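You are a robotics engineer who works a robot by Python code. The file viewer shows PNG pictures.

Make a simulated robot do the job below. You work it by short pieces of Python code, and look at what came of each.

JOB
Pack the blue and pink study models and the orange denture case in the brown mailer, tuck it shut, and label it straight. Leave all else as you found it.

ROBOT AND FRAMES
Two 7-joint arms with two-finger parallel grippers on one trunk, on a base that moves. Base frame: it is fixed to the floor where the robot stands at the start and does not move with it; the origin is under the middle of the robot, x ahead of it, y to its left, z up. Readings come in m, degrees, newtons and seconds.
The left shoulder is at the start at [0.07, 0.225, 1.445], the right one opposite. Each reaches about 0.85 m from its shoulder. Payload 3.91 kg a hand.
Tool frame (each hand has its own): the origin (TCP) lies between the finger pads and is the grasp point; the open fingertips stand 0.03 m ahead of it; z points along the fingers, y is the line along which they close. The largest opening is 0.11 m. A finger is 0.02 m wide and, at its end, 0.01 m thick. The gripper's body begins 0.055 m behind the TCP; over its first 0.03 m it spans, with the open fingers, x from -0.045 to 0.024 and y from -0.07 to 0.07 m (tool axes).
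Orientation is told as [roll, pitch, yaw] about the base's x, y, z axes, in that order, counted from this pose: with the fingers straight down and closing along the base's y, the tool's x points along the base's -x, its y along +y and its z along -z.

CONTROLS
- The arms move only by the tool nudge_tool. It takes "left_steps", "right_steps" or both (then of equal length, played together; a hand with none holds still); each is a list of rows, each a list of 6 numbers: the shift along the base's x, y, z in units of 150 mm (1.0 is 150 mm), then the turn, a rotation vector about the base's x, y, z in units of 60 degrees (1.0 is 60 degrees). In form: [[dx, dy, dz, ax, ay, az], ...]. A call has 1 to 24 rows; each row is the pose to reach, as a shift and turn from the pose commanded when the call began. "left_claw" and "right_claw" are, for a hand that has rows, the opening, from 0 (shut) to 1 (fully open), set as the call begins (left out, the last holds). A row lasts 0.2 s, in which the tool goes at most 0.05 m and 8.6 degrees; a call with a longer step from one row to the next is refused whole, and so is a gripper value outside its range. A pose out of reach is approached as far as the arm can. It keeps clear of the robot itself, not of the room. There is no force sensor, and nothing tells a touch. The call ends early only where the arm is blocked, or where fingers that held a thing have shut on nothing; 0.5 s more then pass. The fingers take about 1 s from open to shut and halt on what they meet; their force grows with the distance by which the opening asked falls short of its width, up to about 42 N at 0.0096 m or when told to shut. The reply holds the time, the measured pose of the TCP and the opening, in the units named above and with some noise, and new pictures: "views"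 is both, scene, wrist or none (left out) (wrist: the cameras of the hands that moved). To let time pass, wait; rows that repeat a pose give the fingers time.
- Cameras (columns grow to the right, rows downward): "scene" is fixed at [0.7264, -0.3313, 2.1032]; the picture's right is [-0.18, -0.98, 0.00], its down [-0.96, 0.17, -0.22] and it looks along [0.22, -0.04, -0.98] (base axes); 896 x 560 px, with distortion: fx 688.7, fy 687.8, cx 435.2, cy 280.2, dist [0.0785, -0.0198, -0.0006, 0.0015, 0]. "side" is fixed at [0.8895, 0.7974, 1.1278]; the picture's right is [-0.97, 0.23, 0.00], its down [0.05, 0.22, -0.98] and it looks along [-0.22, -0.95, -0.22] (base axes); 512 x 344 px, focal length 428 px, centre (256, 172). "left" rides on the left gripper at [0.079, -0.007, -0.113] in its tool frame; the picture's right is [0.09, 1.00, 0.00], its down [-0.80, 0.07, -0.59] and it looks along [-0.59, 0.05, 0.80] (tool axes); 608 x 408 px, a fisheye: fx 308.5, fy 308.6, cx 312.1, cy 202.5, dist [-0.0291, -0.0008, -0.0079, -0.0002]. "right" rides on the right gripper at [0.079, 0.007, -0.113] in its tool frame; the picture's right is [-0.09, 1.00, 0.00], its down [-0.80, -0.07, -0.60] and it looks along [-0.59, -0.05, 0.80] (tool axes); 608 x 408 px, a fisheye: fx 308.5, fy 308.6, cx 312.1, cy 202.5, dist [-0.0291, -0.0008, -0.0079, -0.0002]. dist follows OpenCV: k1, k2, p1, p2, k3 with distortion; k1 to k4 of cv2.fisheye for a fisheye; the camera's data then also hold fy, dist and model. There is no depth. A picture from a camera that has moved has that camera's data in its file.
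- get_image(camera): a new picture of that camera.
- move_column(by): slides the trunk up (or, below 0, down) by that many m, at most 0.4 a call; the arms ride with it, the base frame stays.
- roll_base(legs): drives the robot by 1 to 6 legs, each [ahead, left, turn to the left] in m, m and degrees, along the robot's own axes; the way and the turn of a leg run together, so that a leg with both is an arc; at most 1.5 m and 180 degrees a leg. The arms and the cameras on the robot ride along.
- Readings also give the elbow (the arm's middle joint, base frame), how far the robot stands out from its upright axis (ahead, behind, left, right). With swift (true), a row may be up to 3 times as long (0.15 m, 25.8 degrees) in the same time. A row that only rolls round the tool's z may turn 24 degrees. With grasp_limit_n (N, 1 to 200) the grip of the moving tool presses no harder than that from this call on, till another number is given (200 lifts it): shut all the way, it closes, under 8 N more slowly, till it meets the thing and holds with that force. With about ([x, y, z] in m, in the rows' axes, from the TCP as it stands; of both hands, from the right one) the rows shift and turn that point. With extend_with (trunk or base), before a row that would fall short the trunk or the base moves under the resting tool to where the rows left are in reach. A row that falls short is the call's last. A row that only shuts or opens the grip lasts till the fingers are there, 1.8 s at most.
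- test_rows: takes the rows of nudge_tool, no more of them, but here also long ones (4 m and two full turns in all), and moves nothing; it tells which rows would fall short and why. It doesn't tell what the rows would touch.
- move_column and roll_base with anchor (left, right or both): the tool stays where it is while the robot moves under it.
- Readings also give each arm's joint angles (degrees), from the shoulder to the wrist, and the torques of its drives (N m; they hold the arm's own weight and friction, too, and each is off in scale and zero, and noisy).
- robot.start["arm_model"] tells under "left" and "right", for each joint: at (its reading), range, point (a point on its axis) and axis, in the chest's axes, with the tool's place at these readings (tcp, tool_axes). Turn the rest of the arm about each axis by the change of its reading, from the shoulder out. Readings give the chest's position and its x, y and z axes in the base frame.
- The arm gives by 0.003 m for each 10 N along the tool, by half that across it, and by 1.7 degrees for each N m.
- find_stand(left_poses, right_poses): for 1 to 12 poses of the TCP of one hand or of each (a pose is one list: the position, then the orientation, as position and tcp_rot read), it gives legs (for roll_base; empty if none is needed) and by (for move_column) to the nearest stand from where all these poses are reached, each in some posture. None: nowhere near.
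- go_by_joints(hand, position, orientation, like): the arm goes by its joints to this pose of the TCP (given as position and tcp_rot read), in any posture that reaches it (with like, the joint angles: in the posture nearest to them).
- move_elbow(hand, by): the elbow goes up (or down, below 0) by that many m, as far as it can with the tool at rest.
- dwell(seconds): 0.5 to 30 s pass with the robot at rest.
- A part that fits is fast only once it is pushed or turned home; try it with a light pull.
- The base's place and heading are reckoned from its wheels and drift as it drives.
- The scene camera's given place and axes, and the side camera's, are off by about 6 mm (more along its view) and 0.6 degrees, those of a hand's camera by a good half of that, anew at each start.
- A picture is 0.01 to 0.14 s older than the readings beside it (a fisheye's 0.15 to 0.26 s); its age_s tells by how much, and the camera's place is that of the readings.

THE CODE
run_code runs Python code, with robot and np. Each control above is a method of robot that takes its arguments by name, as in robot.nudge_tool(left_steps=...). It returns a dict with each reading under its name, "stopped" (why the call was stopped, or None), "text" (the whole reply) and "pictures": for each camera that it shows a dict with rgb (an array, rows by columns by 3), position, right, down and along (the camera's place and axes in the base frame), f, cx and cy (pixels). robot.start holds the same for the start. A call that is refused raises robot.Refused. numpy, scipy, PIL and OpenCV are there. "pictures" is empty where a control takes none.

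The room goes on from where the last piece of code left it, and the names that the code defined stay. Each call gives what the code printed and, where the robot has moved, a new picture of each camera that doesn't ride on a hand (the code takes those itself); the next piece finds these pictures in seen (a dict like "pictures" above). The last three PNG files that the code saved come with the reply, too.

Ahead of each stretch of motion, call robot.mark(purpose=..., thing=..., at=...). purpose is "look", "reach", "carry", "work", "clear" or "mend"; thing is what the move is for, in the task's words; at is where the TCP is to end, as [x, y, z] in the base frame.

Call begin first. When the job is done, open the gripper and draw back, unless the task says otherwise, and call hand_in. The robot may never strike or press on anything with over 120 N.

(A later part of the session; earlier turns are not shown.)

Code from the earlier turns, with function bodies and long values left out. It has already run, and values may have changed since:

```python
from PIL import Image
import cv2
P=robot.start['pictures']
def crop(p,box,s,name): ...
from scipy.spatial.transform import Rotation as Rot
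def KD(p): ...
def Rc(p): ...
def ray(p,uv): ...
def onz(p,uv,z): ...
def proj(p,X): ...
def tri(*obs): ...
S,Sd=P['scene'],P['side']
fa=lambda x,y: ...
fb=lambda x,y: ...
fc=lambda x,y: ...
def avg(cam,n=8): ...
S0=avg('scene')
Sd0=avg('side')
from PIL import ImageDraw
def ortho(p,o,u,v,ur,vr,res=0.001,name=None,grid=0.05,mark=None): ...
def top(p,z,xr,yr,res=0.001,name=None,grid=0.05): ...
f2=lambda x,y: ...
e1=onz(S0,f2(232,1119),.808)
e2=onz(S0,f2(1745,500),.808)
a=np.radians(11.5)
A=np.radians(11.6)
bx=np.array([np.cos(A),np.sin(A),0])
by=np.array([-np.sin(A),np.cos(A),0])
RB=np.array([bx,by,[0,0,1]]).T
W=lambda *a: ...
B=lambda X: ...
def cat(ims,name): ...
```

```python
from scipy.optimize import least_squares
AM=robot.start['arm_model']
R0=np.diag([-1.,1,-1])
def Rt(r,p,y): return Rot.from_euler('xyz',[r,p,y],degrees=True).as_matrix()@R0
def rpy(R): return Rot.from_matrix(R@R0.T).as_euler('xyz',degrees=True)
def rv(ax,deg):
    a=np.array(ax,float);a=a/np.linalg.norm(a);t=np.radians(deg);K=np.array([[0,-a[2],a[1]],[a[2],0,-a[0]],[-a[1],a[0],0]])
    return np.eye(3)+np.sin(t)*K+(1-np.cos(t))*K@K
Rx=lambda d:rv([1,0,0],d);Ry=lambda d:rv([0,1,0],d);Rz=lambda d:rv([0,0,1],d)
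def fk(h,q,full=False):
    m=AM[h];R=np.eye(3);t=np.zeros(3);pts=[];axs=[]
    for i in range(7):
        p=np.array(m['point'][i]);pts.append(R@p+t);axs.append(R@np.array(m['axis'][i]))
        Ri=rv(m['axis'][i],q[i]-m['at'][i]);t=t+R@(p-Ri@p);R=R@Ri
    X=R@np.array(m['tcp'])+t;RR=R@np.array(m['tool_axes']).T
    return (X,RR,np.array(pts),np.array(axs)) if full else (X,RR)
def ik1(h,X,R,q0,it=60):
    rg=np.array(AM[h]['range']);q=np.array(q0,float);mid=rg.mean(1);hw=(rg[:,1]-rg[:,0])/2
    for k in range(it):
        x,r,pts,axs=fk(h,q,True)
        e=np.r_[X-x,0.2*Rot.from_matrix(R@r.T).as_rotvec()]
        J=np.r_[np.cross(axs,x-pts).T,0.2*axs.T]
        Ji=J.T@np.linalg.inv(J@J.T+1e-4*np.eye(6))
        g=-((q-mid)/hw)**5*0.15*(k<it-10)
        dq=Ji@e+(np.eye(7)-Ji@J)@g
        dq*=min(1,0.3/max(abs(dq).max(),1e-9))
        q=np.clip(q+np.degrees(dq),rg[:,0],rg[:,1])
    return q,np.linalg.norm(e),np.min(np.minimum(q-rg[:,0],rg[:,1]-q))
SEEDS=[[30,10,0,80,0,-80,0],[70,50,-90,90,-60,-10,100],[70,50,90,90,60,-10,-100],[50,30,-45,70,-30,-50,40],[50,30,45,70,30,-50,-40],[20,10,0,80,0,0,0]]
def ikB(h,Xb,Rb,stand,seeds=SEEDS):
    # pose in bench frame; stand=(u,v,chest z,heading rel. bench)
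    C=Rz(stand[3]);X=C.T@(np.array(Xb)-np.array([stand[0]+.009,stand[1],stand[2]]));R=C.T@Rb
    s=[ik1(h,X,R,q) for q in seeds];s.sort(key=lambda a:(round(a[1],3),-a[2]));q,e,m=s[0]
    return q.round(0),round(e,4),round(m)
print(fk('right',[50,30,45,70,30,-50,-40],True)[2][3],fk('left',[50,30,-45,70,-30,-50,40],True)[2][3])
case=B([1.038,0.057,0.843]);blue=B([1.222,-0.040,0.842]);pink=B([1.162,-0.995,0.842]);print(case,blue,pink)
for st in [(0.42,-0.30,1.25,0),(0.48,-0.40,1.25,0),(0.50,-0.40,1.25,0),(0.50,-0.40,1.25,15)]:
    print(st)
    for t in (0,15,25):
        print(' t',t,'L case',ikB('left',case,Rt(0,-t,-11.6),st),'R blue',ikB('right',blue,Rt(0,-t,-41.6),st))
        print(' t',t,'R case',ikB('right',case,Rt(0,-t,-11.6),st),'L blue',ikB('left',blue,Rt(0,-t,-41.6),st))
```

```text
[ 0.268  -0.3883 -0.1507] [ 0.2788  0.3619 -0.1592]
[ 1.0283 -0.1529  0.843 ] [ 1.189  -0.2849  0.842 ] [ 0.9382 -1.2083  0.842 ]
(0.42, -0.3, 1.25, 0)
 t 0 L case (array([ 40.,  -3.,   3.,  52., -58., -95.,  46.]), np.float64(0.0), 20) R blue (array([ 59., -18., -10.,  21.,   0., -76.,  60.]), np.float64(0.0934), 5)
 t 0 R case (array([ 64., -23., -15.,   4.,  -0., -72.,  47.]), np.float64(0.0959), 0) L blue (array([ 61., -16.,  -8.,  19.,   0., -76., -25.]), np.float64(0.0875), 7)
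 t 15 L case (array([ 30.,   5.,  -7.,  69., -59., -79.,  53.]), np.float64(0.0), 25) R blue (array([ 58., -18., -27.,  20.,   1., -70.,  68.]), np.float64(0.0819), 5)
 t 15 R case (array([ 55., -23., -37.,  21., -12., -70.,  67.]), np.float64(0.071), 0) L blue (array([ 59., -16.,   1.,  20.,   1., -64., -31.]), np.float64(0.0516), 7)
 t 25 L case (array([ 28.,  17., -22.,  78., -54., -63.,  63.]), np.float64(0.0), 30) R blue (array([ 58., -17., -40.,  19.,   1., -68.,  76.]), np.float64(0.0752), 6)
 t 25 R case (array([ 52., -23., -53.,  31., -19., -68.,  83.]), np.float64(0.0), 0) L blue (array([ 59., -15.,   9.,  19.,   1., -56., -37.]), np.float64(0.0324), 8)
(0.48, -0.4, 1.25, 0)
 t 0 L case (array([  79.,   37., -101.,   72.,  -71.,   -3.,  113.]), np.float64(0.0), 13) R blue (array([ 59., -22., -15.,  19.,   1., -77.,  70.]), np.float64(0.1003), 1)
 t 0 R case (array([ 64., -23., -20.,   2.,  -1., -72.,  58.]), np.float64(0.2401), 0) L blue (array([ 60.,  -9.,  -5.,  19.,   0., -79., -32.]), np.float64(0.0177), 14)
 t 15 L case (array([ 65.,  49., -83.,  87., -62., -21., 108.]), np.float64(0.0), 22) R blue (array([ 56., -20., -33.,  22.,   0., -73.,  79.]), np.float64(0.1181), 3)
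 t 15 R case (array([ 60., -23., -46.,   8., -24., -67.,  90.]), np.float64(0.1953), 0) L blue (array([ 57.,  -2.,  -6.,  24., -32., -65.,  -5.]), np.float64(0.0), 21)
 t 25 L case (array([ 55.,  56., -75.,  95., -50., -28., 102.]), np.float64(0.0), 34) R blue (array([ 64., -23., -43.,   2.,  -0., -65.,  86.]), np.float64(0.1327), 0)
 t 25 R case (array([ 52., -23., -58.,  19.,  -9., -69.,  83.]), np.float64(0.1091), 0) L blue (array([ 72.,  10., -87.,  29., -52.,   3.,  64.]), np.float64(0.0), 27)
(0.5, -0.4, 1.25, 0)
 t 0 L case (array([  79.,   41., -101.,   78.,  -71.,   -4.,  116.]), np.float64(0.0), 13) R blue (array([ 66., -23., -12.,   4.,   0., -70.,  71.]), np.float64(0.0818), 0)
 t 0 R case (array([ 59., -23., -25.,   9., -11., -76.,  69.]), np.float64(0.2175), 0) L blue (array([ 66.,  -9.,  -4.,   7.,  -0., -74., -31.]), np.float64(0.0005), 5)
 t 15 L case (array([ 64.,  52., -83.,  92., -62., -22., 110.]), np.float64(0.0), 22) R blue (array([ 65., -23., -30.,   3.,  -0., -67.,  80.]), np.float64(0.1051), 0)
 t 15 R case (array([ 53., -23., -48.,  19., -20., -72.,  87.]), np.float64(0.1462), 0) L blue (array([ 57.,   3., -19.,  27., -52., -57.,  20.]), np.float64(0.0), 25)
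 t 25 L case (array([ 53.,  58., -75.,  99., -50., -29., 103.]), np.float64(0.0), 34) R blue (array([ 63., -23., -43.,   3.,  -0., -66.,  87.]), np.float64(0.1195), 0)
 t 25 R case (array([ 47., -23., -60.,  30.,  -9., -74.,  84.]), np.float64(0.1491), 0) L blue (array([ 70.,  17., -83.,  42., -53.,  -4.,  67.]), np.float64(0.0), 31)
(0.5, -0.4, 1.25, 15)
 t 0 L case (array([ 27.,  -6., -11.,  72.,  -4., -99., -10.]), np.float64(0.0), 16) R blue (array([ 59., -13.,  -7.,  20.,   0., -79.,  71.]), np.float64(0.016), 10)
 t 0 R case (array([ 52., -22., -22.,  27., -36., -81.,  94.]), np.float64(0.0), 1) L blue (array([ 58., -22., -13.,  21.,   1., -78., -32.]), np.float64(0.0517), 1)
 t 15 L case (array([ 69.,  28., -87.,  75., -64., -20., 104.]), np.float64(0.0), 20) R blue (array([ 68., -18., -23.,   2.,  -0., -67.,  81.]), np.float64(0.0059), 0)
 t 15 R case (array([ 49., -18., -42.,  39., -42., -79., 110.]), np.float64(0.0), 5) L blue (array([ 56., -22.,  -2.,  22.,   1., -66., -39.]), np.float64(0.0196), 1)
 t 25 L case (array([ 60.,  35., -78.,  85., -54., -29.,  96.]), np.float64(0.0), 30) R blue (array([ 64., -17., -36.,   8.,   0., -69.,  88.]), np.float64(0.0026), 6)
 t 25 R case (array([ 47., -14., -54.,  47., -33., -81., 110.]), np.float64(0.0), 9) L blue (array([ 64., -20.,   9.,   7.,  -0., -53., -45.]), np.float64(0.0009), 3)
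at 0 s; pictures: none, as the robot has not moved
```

```python
def toolcam(h):
    p=dict(P[h]);X=np.array(robot.start[h+'_position']);R=Rt(*robot.start[h+'_tcp_rot'])
    p['position']=R.T@(p['position']-X)
    for k in['right','down','along']:p[k]=R.T@p[k]
    return p
tc=toolcam('right');print(tc['position'],tc['along'])
def onplane(p,uv,n,d0):
    o,d=ray(p,uv);n=np.array(n,float);return o+d*(d0-o@n)/(d@n)
for n,uv,z in [('rail l',(243,490),-.055),('rail r',(1018,445),-.055),('rail l',(243,490),-.06),('rail r',(1018,445),-.06),('tip l',(408,300),.03),('tip l2',(426,352),.03),('tip r',(838,268),.03),('tip r2',(832,322),.03),('tip r out',(868,266),.03)]: print(n,onz(tc,f2(*uv),z))
for n,uv,x in [('step',(935,322),.01),('finger top',(1012,415),.01),('carriage',(1030,442),.012),('hous l',(200,605),.024),('hous r',(1075,568),.024),('hous l2',(140,740),.024),('hous r2',(1136,700),.024)]: print(n,onplane(tc,f2(*uv),[1,0,0],x))
fs=lambda x,y:(290+x/5-.5,y/5-.5)
XL=np.array(robot.start['left_position'])
for n,uv,y in [('tip',(975,948),.065),('tip',(1047,948),.065),('step',(1003,850),.069),('carr bot',(1000,688),.07),('rail bot',(965,635),.06),('hous bot',(970,560),.06),('hous top',(970,462),.06),('bump bot',(795,612),.02),('bump top',(795,483),.02),('wrist',(787,370),0),('wrist',(1055,370),0)]: print(n,onplane(Sd0,fs(*uv),[0,1,0],XL[1]+y)-XL)
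for st in [(0.50,-0.42,1.22,25),(0.52,-0.45,1.22,28),(0.50,-0.45,1.22,33),(0.48,-0.45,1.22,38)]:
    print(st)
    for t in (15,22):
        print(' t',t,'L case',ikB('left',case,Rt(0,-t,-11.6),st),'R blue',ikB('right',blue,Rt(0,-t,-41.6),st))
for st in [(0.40,-0.0,1.22,0),(0.40,-0.1,1.22,0),(0.38,0.05,1.22,0)]: print(st,'R case',ikB('right',case,Rt(0,-18,-11.6),st))
for st in [(0.48,-0.45,1.22,0),(0.47,-0.42,1.22,-10),(0.45,-0.35,1.22,-20)]: print(st,'L blue',ikB('left',blue,Rt(0,-18,-41.6),st))
```

```text
[ 0.078   0.0059 -0.1111] [-0.5914 -0.0491  0.8049]
rail l [ 0.0263 -0.0562 -0.055 ]
rail r [ 0.0249  0.0575 -0.055 ]
rail l [ 0.0309 -0.0507 -0.06  ]
rail r [ 0.0296  0.0529 -0.06  ]
tip l [ 0.0143 -0.057   0.03  ]
tip l2 [-0.0022 -0.0561  0.03  ]
tip r [0.0134 0.0559 0.03  ]
tip r2 [-0.0026  0.0555  0.03  ]
tip r out [0.0138 0.0644 0.03  ]
step [0.01   0.0738 0.0059]
finger top [ 0.01    0.0753 -0.0307]
carriage [ 0.012   0.0731 -0.041 ]
hous l [ 0.024  -0.0556 -0.0753]
hous r [ 0.024   0.0556 -0.0771]
hous l2 [ 0.024  -0.0568 -0.0976]
hous r2 [ 0.024   0.0557 -0.0969]
tip [ 0.0093  0.065  -0.0267]
tip [-0.0142  0.065  -0.0282]
step [0.0078 0.069  0.0016]
carr bot [0.0159 0.07   0.0461]
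rail bot [0.02   0.06   0.0591]
hous bot [0.0212 0.06   0.079 ]
hous top [0.0247 0.06   0.1046]
bump bot [0.0423 0.02   0.0616]
bump top [0.0464 0.02   0.0976]
wrist [ 0.0375 -0.      0.1283]
wrist [-0.0525 -0.      0.1284]
(0.5, -0.42, 1.22, 25)
 t 15 L case (array([ 76.,  15., -90.,  65., -65., -14., 100.]), np.float64(0.0), 19) R blue (array([ 56.,   1., -22.,  34., -38., -84., 117.]), np.float64(0.0), 24)
 t 22 L case (array([ 70.,  21., -84.,  73., -60., -21.,  96.]), np.float64(0.0), 24) R blue (array([ 55.,   2., -30.,  37., -35., -85., 119.]), np.float64(0.0), 25)
(0.52, -0.45, 1.22, 28)
 t 15 L case (array([ 76.,  16., -91.,  67., -65., -12.,  97.]), np.float64(0.0), 19) R blue (array([ 54.,   1., -20.,  38., -44., -87., 125.]), np.float64(0.0), 24)
 t 22 L case (array([ 70.,  22., -85.,  74., -60., -19.,  93.]), np.float64(0.0), 24) R blue (array([ 53.,   2., -28.,  41., -39., -88., 125.]), np.float64(0.0), 25)
(0.5, -0.45, 1.22, 33)
 t 15 L case (array([ 76.,   3., -90.,  50., -65., -10.,  89.]), np.float64(0.0), 19) R blue (array([ 54.,   7., -17.,  37., -50., -86., 129.]), np.float64(0.0), 29)
 t 22 L case (array([ 71.,  10., -85.,  61., -59., -17.,  87.]), np.float64(0.0), 25) R blue (array([ 53.,   8., -24.,  41., -45., -87., 129.]), np.float64(0.0), 28)
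(0.48, -0.45, 1.22, 38)
 t 15 L case (array([ 56., -14., -31.,  33., -56., -61.,  37.]), np.float64(0.0), 9) R blue (array([ 56.,  14., -16.,  35., -57., -83., 135.]), np.float64(0.0), 27)
 t 22 L case (array([ 72.,  -4., -84.,  43., -59., -14.,  79.]), np.float64(0.0), 19) R blue (array([ 52.,  14., -20.,  42., -49., -87., 131.]), np.float64(0.0), 28)
(0.4, -0.0, 1.22, 0) R case (array([ 32.,   5., -12.,  72., -47., -84.,  68.]), np.float64(0.0), 28)
(0.4, -0.1, 1.22, 0) R case (array([ 38.,  -1., -24.,  65., -40., -84.,  75.]), np.float64(0.0), 22)
(0.38, 0.05, 1.22, 0) R case (array([ 36.,   9.,  -9.,  67., -50., -80.,  67.]), np.float64(0.0), 32)
(0.48, -0.45, 1.22, 0) L blue (array([ 55.,   5.,  -4.,  32., -48., -66.,   5.]), np.float64(0.0), 28)
(0.47, -0.42, 1.22, -10) L blue (array([ 46.,  11.,   6.,  45., -55., -71.,  12.]), np.float64(0.0), 29)
(0.45, -0.35, 1.22, -20) L blue (array([ 42.,  13.,  11.,  51., -53., -74.,  15.]), np.float64(0.0), 31)
at 0 s; pictures: none, as the robot has not moved
```

```python
print('post top',tri((S0,f2(112,1010)),(Sd0,(284,243))))
last=robot.start
def legto(xy,hd,cur=None):
    c=last['robot x, y, heading'] if cur is None else cur
    d=(Rz(-c[2])@np.array([xy[0]-c[0],xy[1]-c[1],0]))[:2];t=np.radians(hd-c[2])
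    V=np.eye(2) if abs(t)<1e-6 else np.array([[np.sin(t),-(1-np.cos(t))],[1-np.cos(t),np.sin(t)]])/t
    a=np.linalg.solve(V,d);return [float(a[0]),float(a[1]),float(hd-c[2])]
st1=(0.51,-0.44,1.23,28)
print(ikB('left',case,Rt(0,0,-101.6),st1),ikB('left',case+[0,0,.1],Rt(0,0,-101.6),st1),ikB('right',blue,Rt(0,-20,-41.6),st1),ikB('right',blue+[-.03,.02,.1],Rt(0,-20,-41.6),st1))
G1=W(st1[0],st1[1],0);print(G1)
robot.mark(purpose='reach',thing='blue study model and orange denture case',at=[1.222,-0.04,0.842])
last=robot.roll_base(legs=[legto(G1*0.76,39.6)]);print(last['text'])
cat([Image.fromarray(robot.get_image(camera=c)['pictures'][c]['rgb']) for c in('left','right')],'a.png')
```

```text
post top (array([0.7353, 0.2903, 0.9118]), [0.0013, 0.0013])
(array([  83.,   -6., -111.,   36.,  -72.,   12.,    6.]), np.float64(0.0), 12) (array([  99.,   -3., -118.,   52.,  -73.,   25.,   16.]), np.float64(0.0), 11) (array([ 54.,   3., -27.,  38., -38., -85., 123.]), np.float64(0.0), 26) (array([  48.,    1.,  -29.,   62.,    6., -106.,   84.]), np.float64(0.0), 9)
[ 0.5881 -0.3285  0.    ]
clock: 2.9
left_position: [0.6193, 0.2349, 1.0033]
left_tcp_rot: [0.0, 0.3, 40.2]
left_gripper_width: 0.1097
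left_joint angles: [71.2, 51.2, -98.4, 95.3, -67.7, -13.8, 132.3]
left_joint torques: [13.33, 2.95, 6.12, 1.06, -0.06, 0.12, 0.01]
left_elbow: [0.3514, 0.2644, 1.3731]
right_position: [0.9458, -0.1059, 0.9784]
right_tcp_rot: [-0.1, 0.3, 40.1]
right_gripper_width: 0.11
right_joint angles: [4.9, -2.1, 5.2, 92.2, -21.1, -97.2, 15.9]
right_joint torques: [10.77, -0.14, -0.05, 7.7, 0.07, 0.03, 0.02]
right_elbow: [0.6681, -0.335, 1.148]
trunk travel left (down, up): [-0.94, 0.0]
robot x, y, heading: [0.4348, -0.2446, 40.1]
stands out: [0.523, 0.265, 0.516, 0.292]
chest position: [0.4458, -0.2395, 1.444]
chest axes: [[0.7642, 0.645, -0.0055], [-0.645, 0.7642, 0.0013], [0.005, 0.0025, 1.0]]
at 3 s; pictures: scene, side, a.png
```

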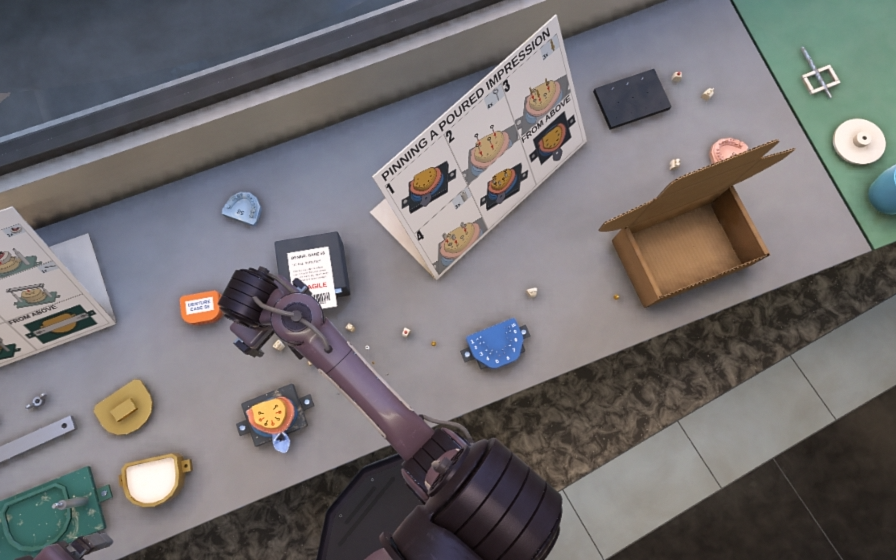

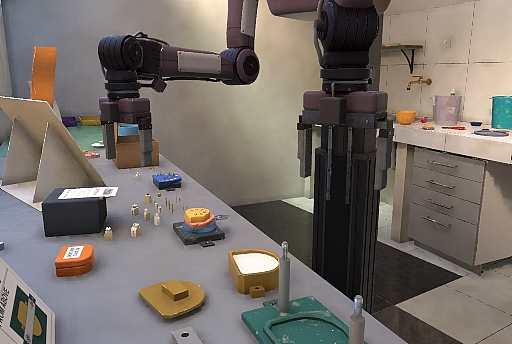

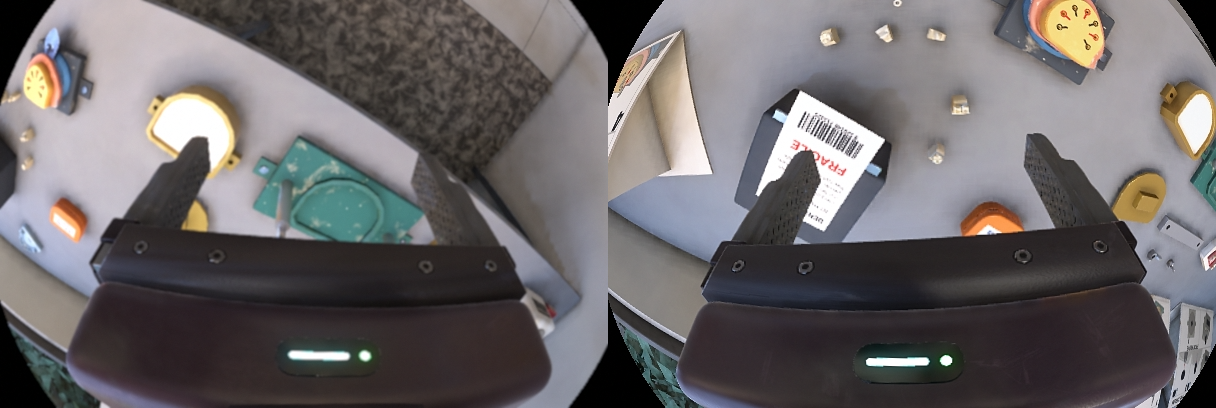

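```python
R1=avg('right');L1=avg('left');S1=avg('scene',4);Sd1=avg('side',4)
c=last['robot x, y, heading'];C=np.array([c[0],c[1],0]);print('base',B(C))
for uv in [(312,250),(375,290)]: print('column',B(onplane(Sd1,uv,by,B(C)[1])))
for z in (0.2,0.3):
  for uv in [(320,556),(329,507),(368,463),(398,455)]: print(z,'base edge local',Rz(-c[2])@(onz(S1,uv,z)-C))
print('leg',B(onz(L1,(266,26),0)))
crop(R1,(0,0,608,300),3,'a.png');crop(L1,(0,0,608,300),3,'b.png');crop(Sd1,(60,0,420,220),4,'c.png')
```

```text
base [ 0.3767 -0.327   0.    ]
column [ 0.4365 -0.327   0.6613]
column [ 0.2067 -0.327   0.4903]
0.2 base edge local [0.2076 0.1616 0.2   ]
0.2 base edge local [0.2689 0.0589 0.2   ]
0.2 base edge local [ 0.2626 -0.0889  0.2   ]
0.2 base edge local [ 0.2143 -0.1552  0.2   ]
0.3 base edge local [0.2054 0.1398 0.3   ]
0.3 base edge local [0.2636 0.0425 0.3   ]
0.3 base edge local [ 0.2576 -0.0976  0.3   ]
0.3 base edge local [ 0.2118 -0.1604  0.3   ]
leg [ 0.7253 -0.0411  0.    ]
at 3 s; pictures: a.png, b.png, c.png
```

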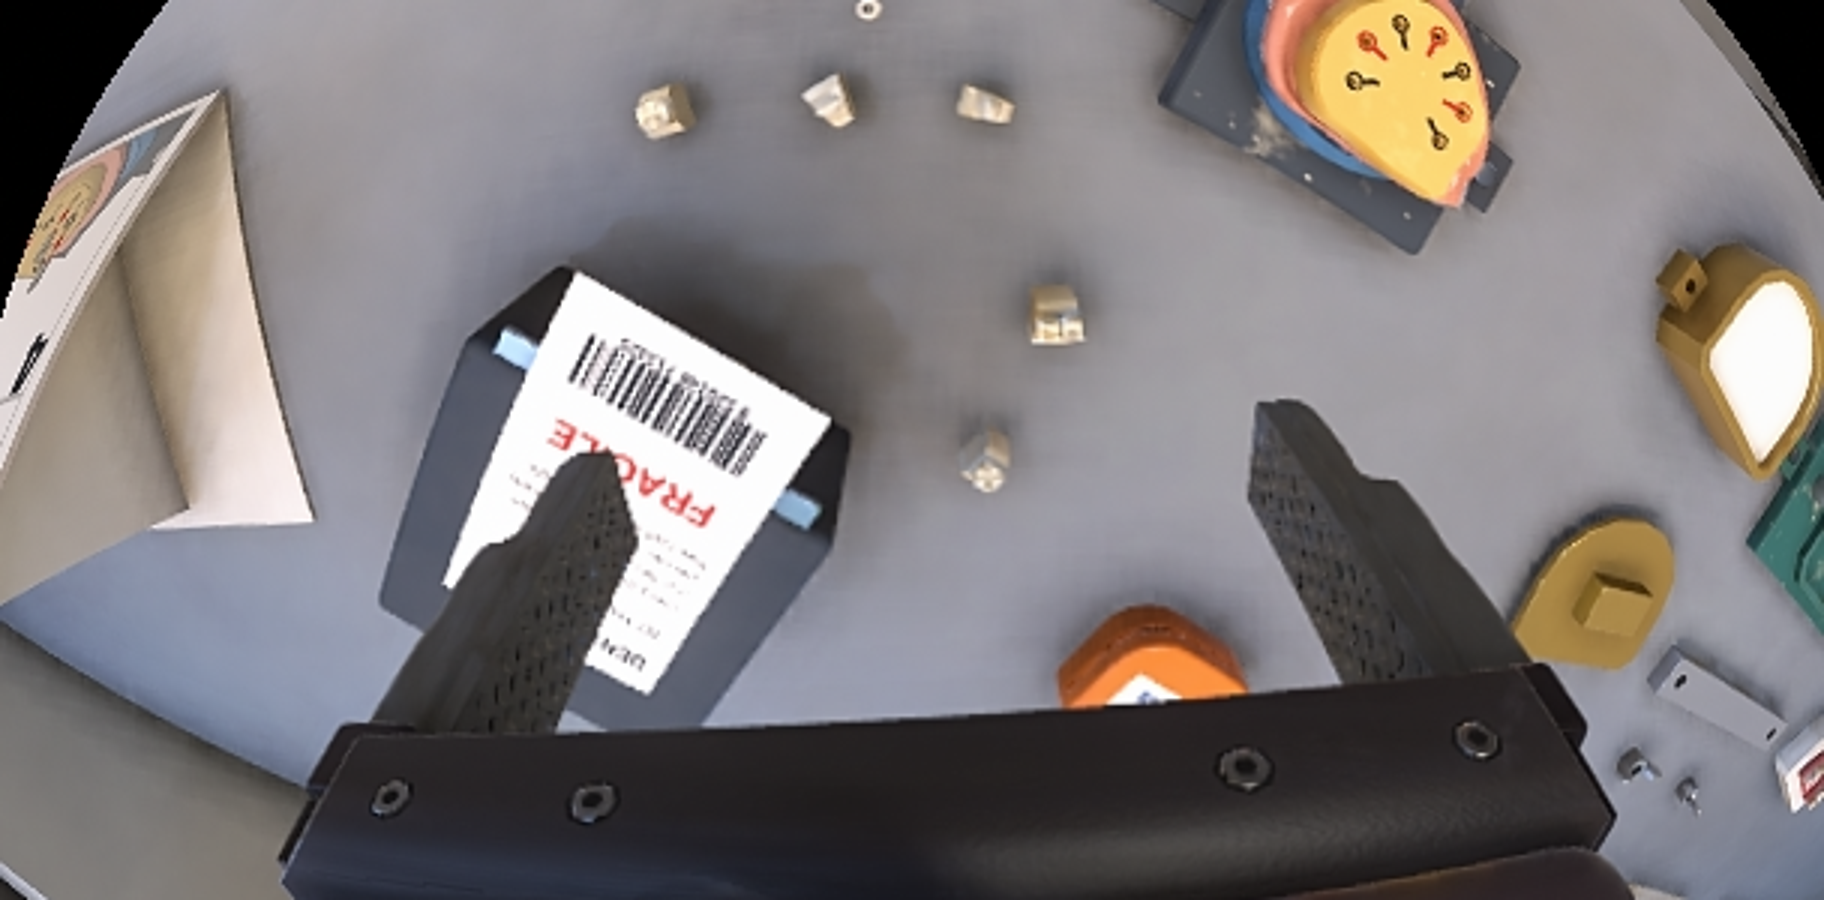

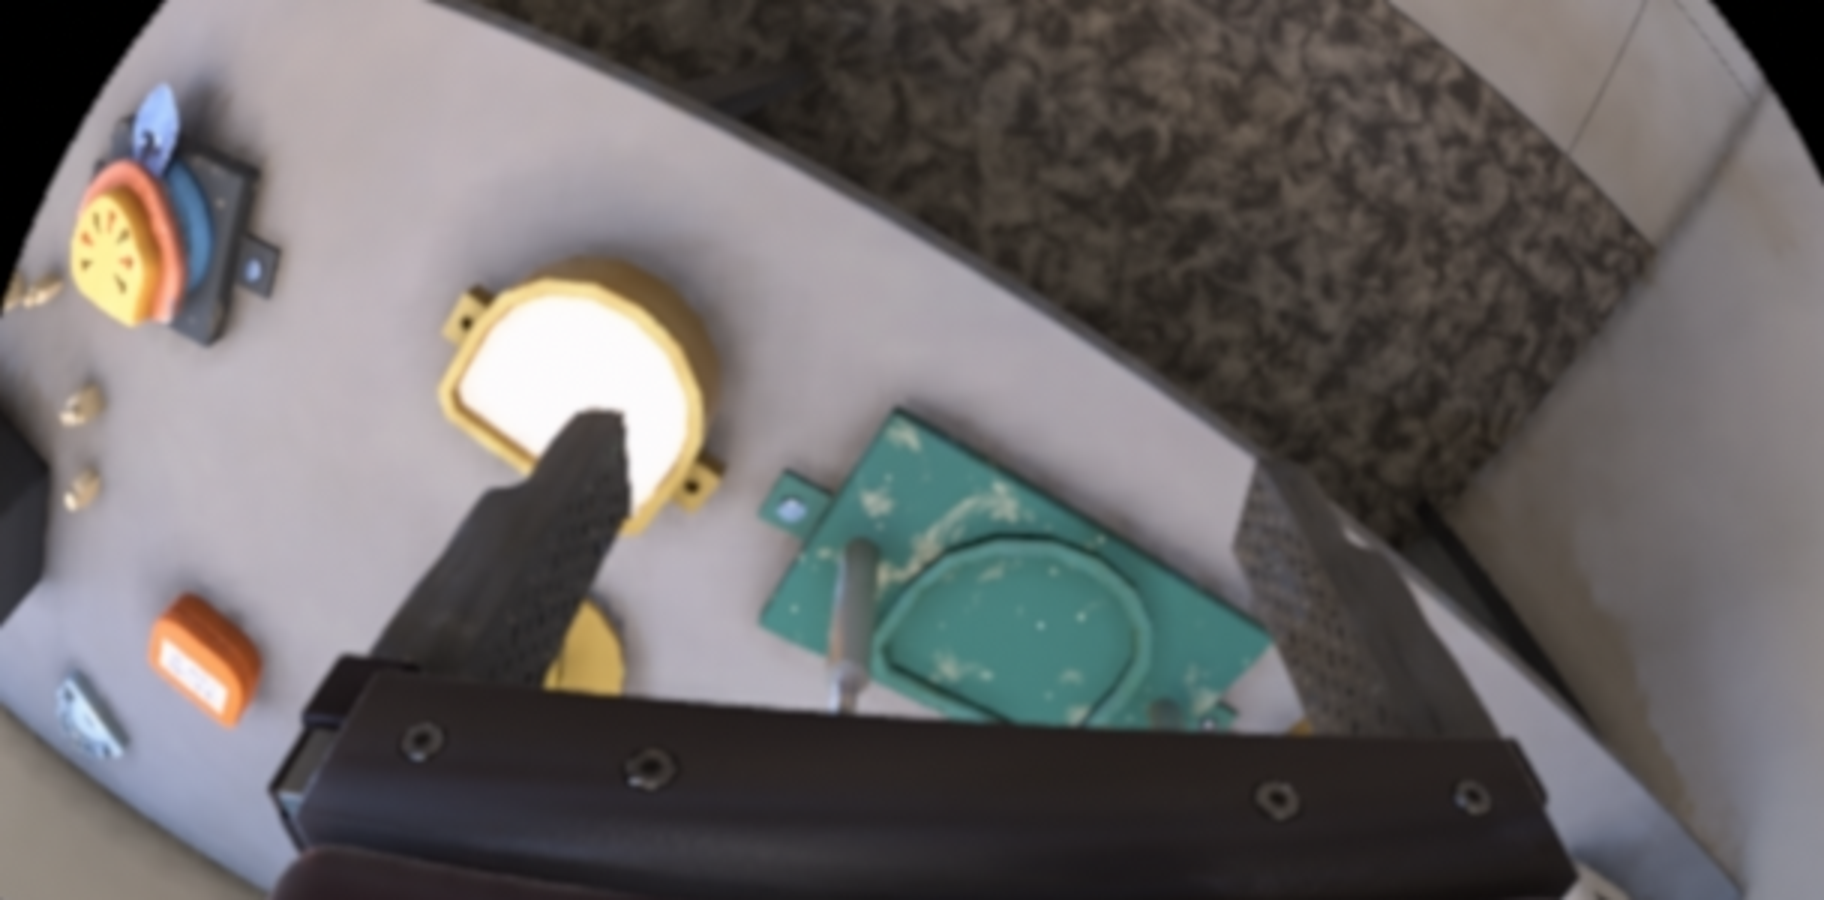

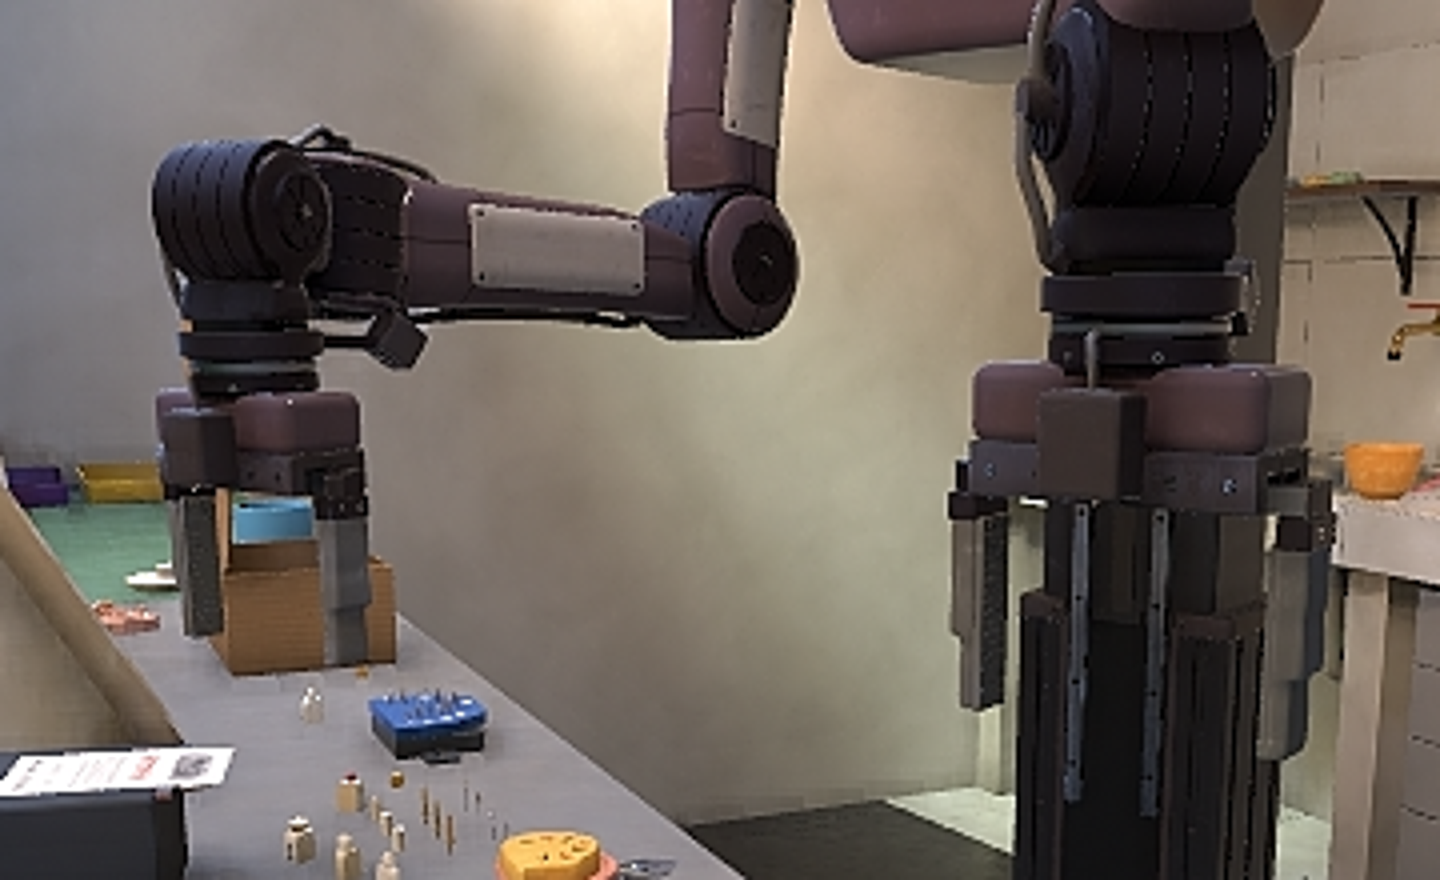

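```python
f3=lambda x,y:(x/3-.5,y/3-.5)
for z in (0.875,0.88):
    q=[onz(R1,f3(*uv),z) for uv in [(831,417),(577,271),(443,584),(648,694)]];print(z,np.array(q),[round(np.linalg.norm(q[i]-q[i-1]),4) for i in range(4)])
st1=(0.535,-0.42,1.30,28.5)
last=robot.roll_base(legs=[legto(W(st1[0],st1[1],0),last['robot x, y, heading'][2])]);print(last['text'])
for z in (1.36,1.32,1.28):
    s=(st1[0],st1[1],z,28.5);print(z,ikB('left',case,Rt(0,0,-101.6),s),ikB('right',blue,Rt(0,-20,-41.6),s))
R2=avg('right');L2=avg('left');crop(R2,(0,0,608,300),3,'a.png');crop(L2,(0,0,608,300),3,'b.png')
```

```text
0.875 [[ 0.9786 -0.1179  0.875 ]
 [ 0.979  -0.1942  0.875 ]
 [ 1.0951 -0.1946  0.875 ]
 [ 1.0948 -0.1176  0.875 ]] [np.float64(0.1162), np.float64(0.0764), np.float64(0.1161), np.float64(0.077)]
0.88 [[ 0.9764 -0.1186  0.88  ]
 [ 0.9768 -0.1932  0.88  ]
 [ 1.0902 -0.1936  0.88  ]
 [ 1.0899 -0.1184  0.88  ]] [np.float64(0.1135), np.float64(0.0746), np.float64(0.1134), np.float64(0.0752)]
clock: 5.0
left_position: [0.7907, 0.1762, 1.0022]
left_tcp_rot: [0.0, 0.1, 39.9]
left_gripper_width: 0.1097
left_joint angles: [71.2, 51.0, -98.4, 95.0, -67.7, -13.7, 132.2]
left_joint torques: [13.64, 3.68, 6.01, 1.4, -0.02, -0.01, 0.09]
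left_elbow: [0.5251, 0.2076, 1.3749]
right_position: [1.1181, -0.1651, 0.9792]
right_tcp_rot: [-0.1, 0.1, 40.0]
right_gripper_width: 0.11
right_joint angles: [5.1, -2.0, 5.2, 91.8, -21.0, -97.1, 15.9]
right_joint torques: [10.68, -0.6, -0.24, 8.33, -0.03, -0.07, 0.03]
right_elbow: [0.8381, -0.3918, 1.146]
trunk travel left (down, up): [-0.94, 0.0]
robot x, y, heading: [0.6069, -0.3025, 40.1]
stands out: [0.523, 0.265, 0.517, 0.292]
chest position: [0.6153, -0.298, 1.4442]
chest axes: [[0.766, 0.6429, -0.0043], [-0.6429, 0.766, 0.0003], [0.0035, 0.0026, 1.0]]
1.36 (array([ 46.,  -8., -35.,  28., -49., -63., -54.]), np.float64(0.0), 15) (array([ 46.,   1., -34.,  28., -11., -70., 105.]), np.float64(0.0), 24)
1.32 (array([ 51.,  -6., -41.,  31., -66., -59., -35.]), np.float64(0.0), 17) (array([ 46.,   5., -34.,  38., -29., -76., 120.]), np.float64(0.0), 28)
1.28 (array([  76.,   -4., -104.,   41.,  -71.,    1.,    6.]), np.float64(0.0), 13) (array([ 45.,   6., -29.,  46., -37., -83., 124.]), np.float64(0.0), 29)
at 5 s; pictures: scene, side, a.png, b.png
```

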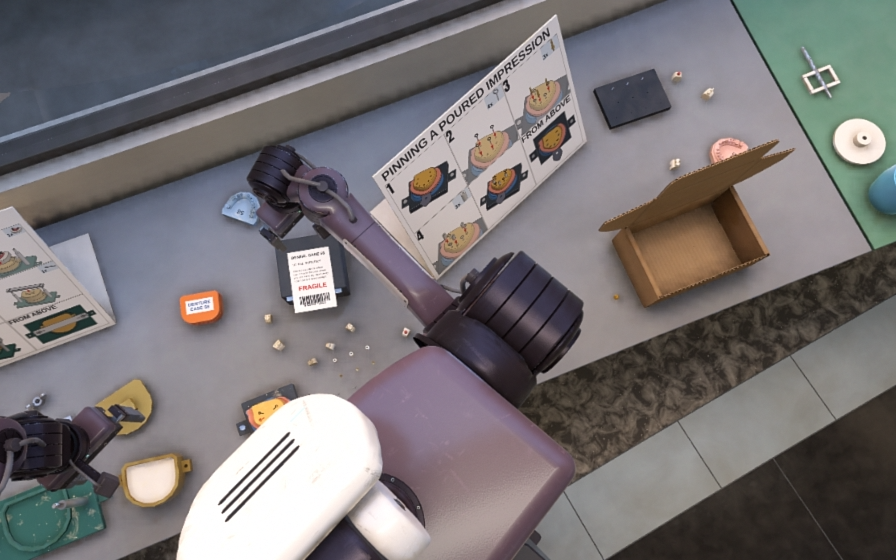

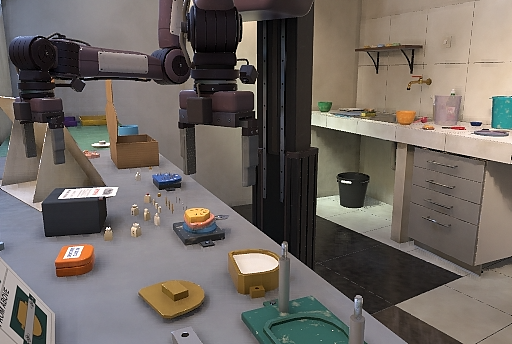

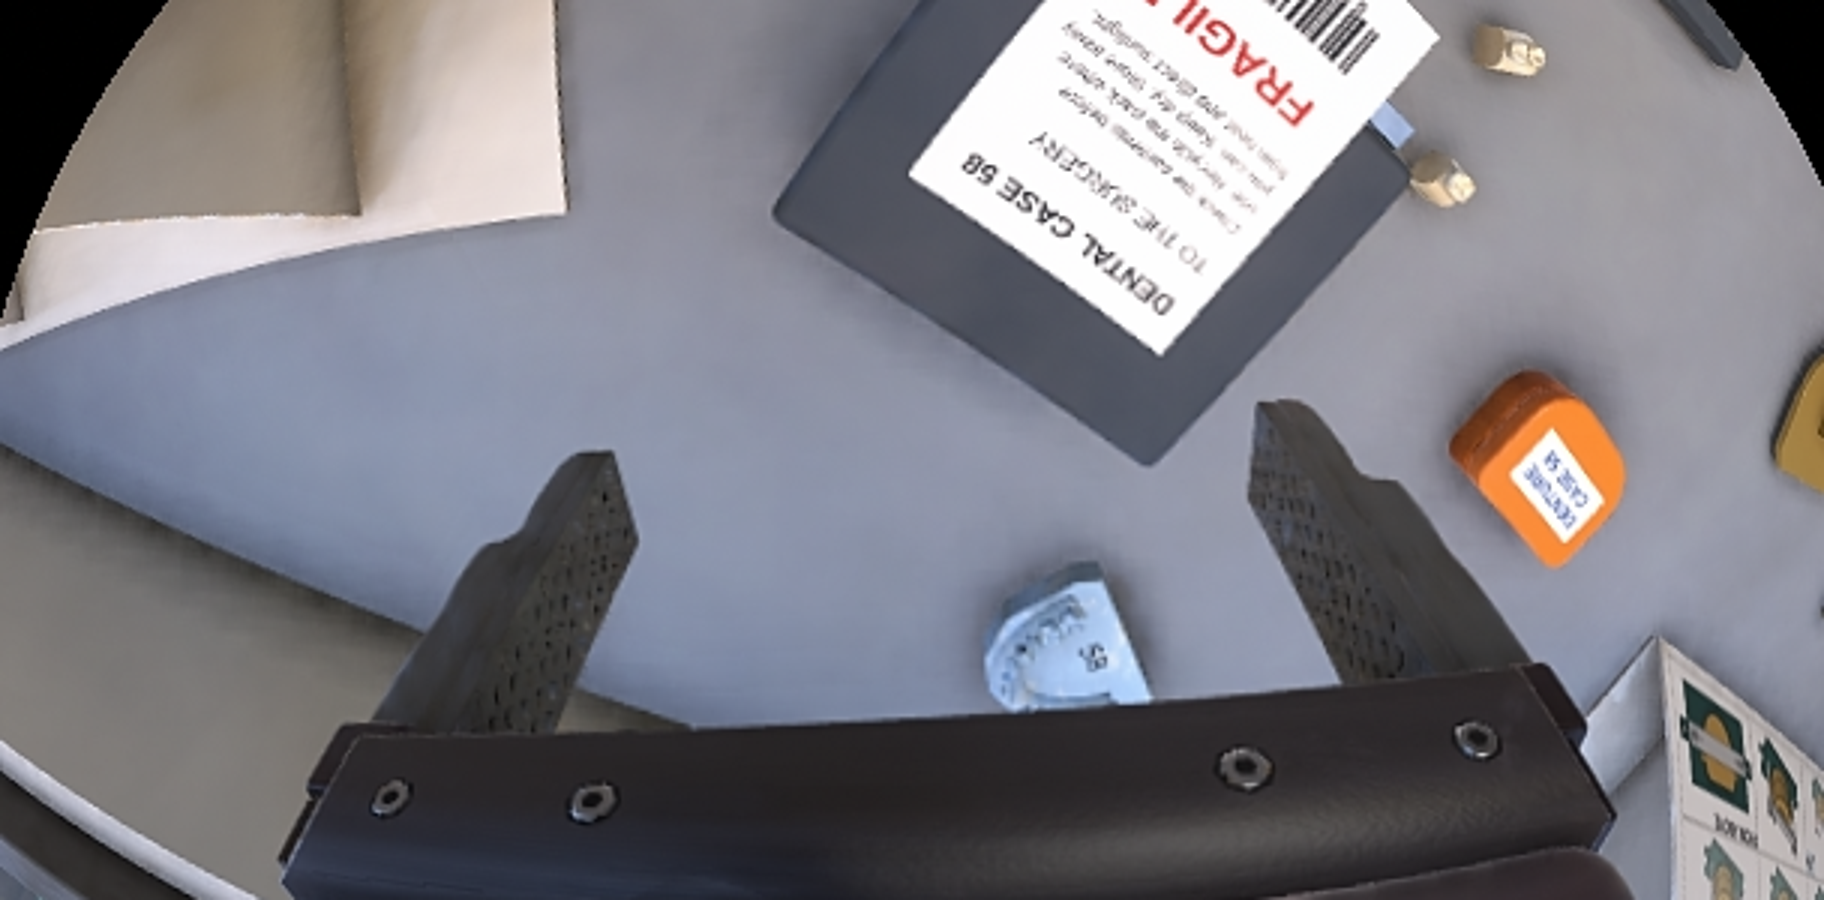

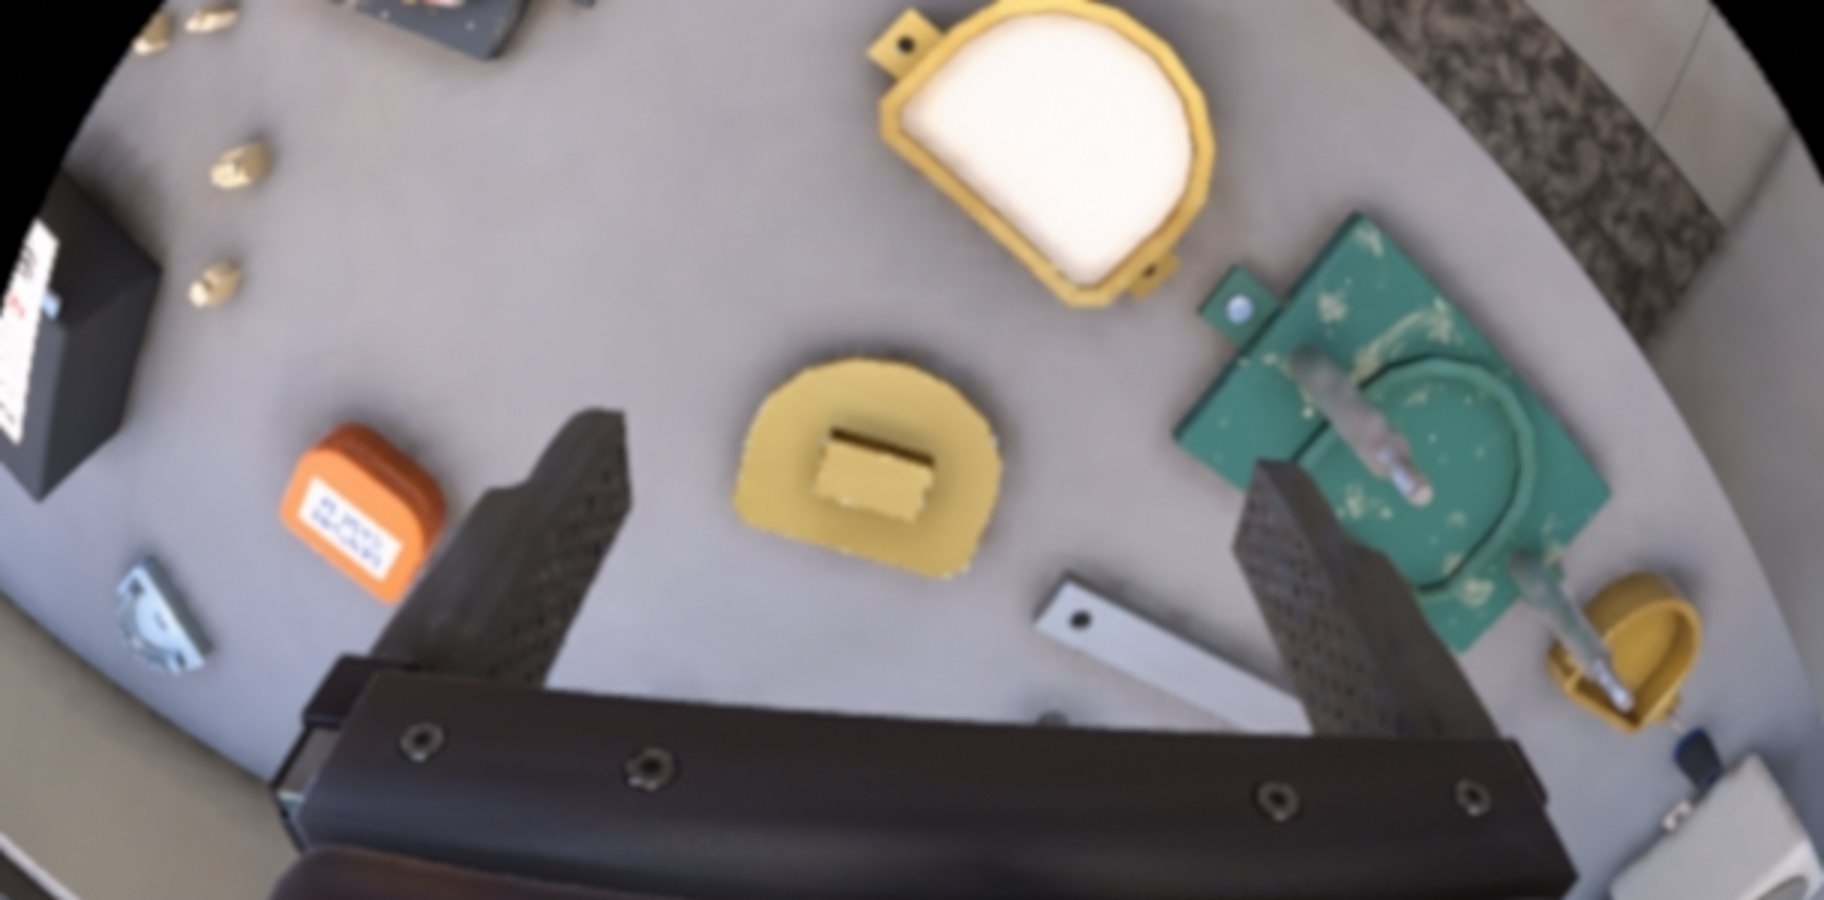

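```python
rs=[robot.get_image(camera='right') for i in range(4)]
print(rs[0].keys());print([r['pictures']['right']['position'] for r in rs]);print(np.abs(rs[0]['pictures']['right']['rgb'].astype(int)-rs[1]['pictures']['right']['rgb']).mean())
def zoom(p,box,s,gam=1.0,pts=None,grid=10):
    a=p['rgb'] if isinstance(p,dict) else p
    a=(255*(a/255.)**gam).astype(np.uint8)
    im=Image.fromarray(a).crop(box);im=im.resize((int(im.width*s),int(im.height*s)),Image.BICUBIC);d=ImageDraw.Draw(im,'RGBA')
    if grid:
        for g in range(-(-box[0]//grid)*grid,box[2],grid):
            x=(g+.5-box[0])*s;d.line([(x,0),(x,im.height)],fill=(0,255,255,45));d.text((x+2,2),str(g),fill=(255,0,0))
        for g in range(-(-box[1]//grid)*grid,box[3],grid):
            y=(g+.5-box[1])*s;d.line([(0,y),(im.width,y)],fill=(0,255,255,45));d.text((2,y+2),str(g),fill=(255,0,0))
    for L in (pts or []):
        q=(proj(p,L)+.5-np.array(box[:2]))*s
        if len(q)==1:d.ellipse([q[0][0]-2,q[0][1]-2,q[0][0]+2,q[0][1]+2],fill=(0,255,0,255))
        else:d.line([tuple(x) for x in q],fill=(0,255,0,200))
    return im
cat([zoom(R2,(110,120,230,280),6,.55),zoom(R2,(400,120,520,280),6,.55)],'a.png')
cat([zoom(L2,(110,120,230,280),6,.55),zoom(L2,(400,120,520,280),6,.55)],'b.png')
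```

```text
dict_keys(['stopped', 'text', 'taken', 'pictures'])
[array([ 1.0553, -0.2105,  1.0922]), array([ 1.0553, -0.2105,  1.0922]), array([ 1.0553, -0.2105,  1.0922]), array([ 1.0553, -0.2105,  1.0922])]
3.7208690767973858
at 5 s; pictures: a.png, b.png
```

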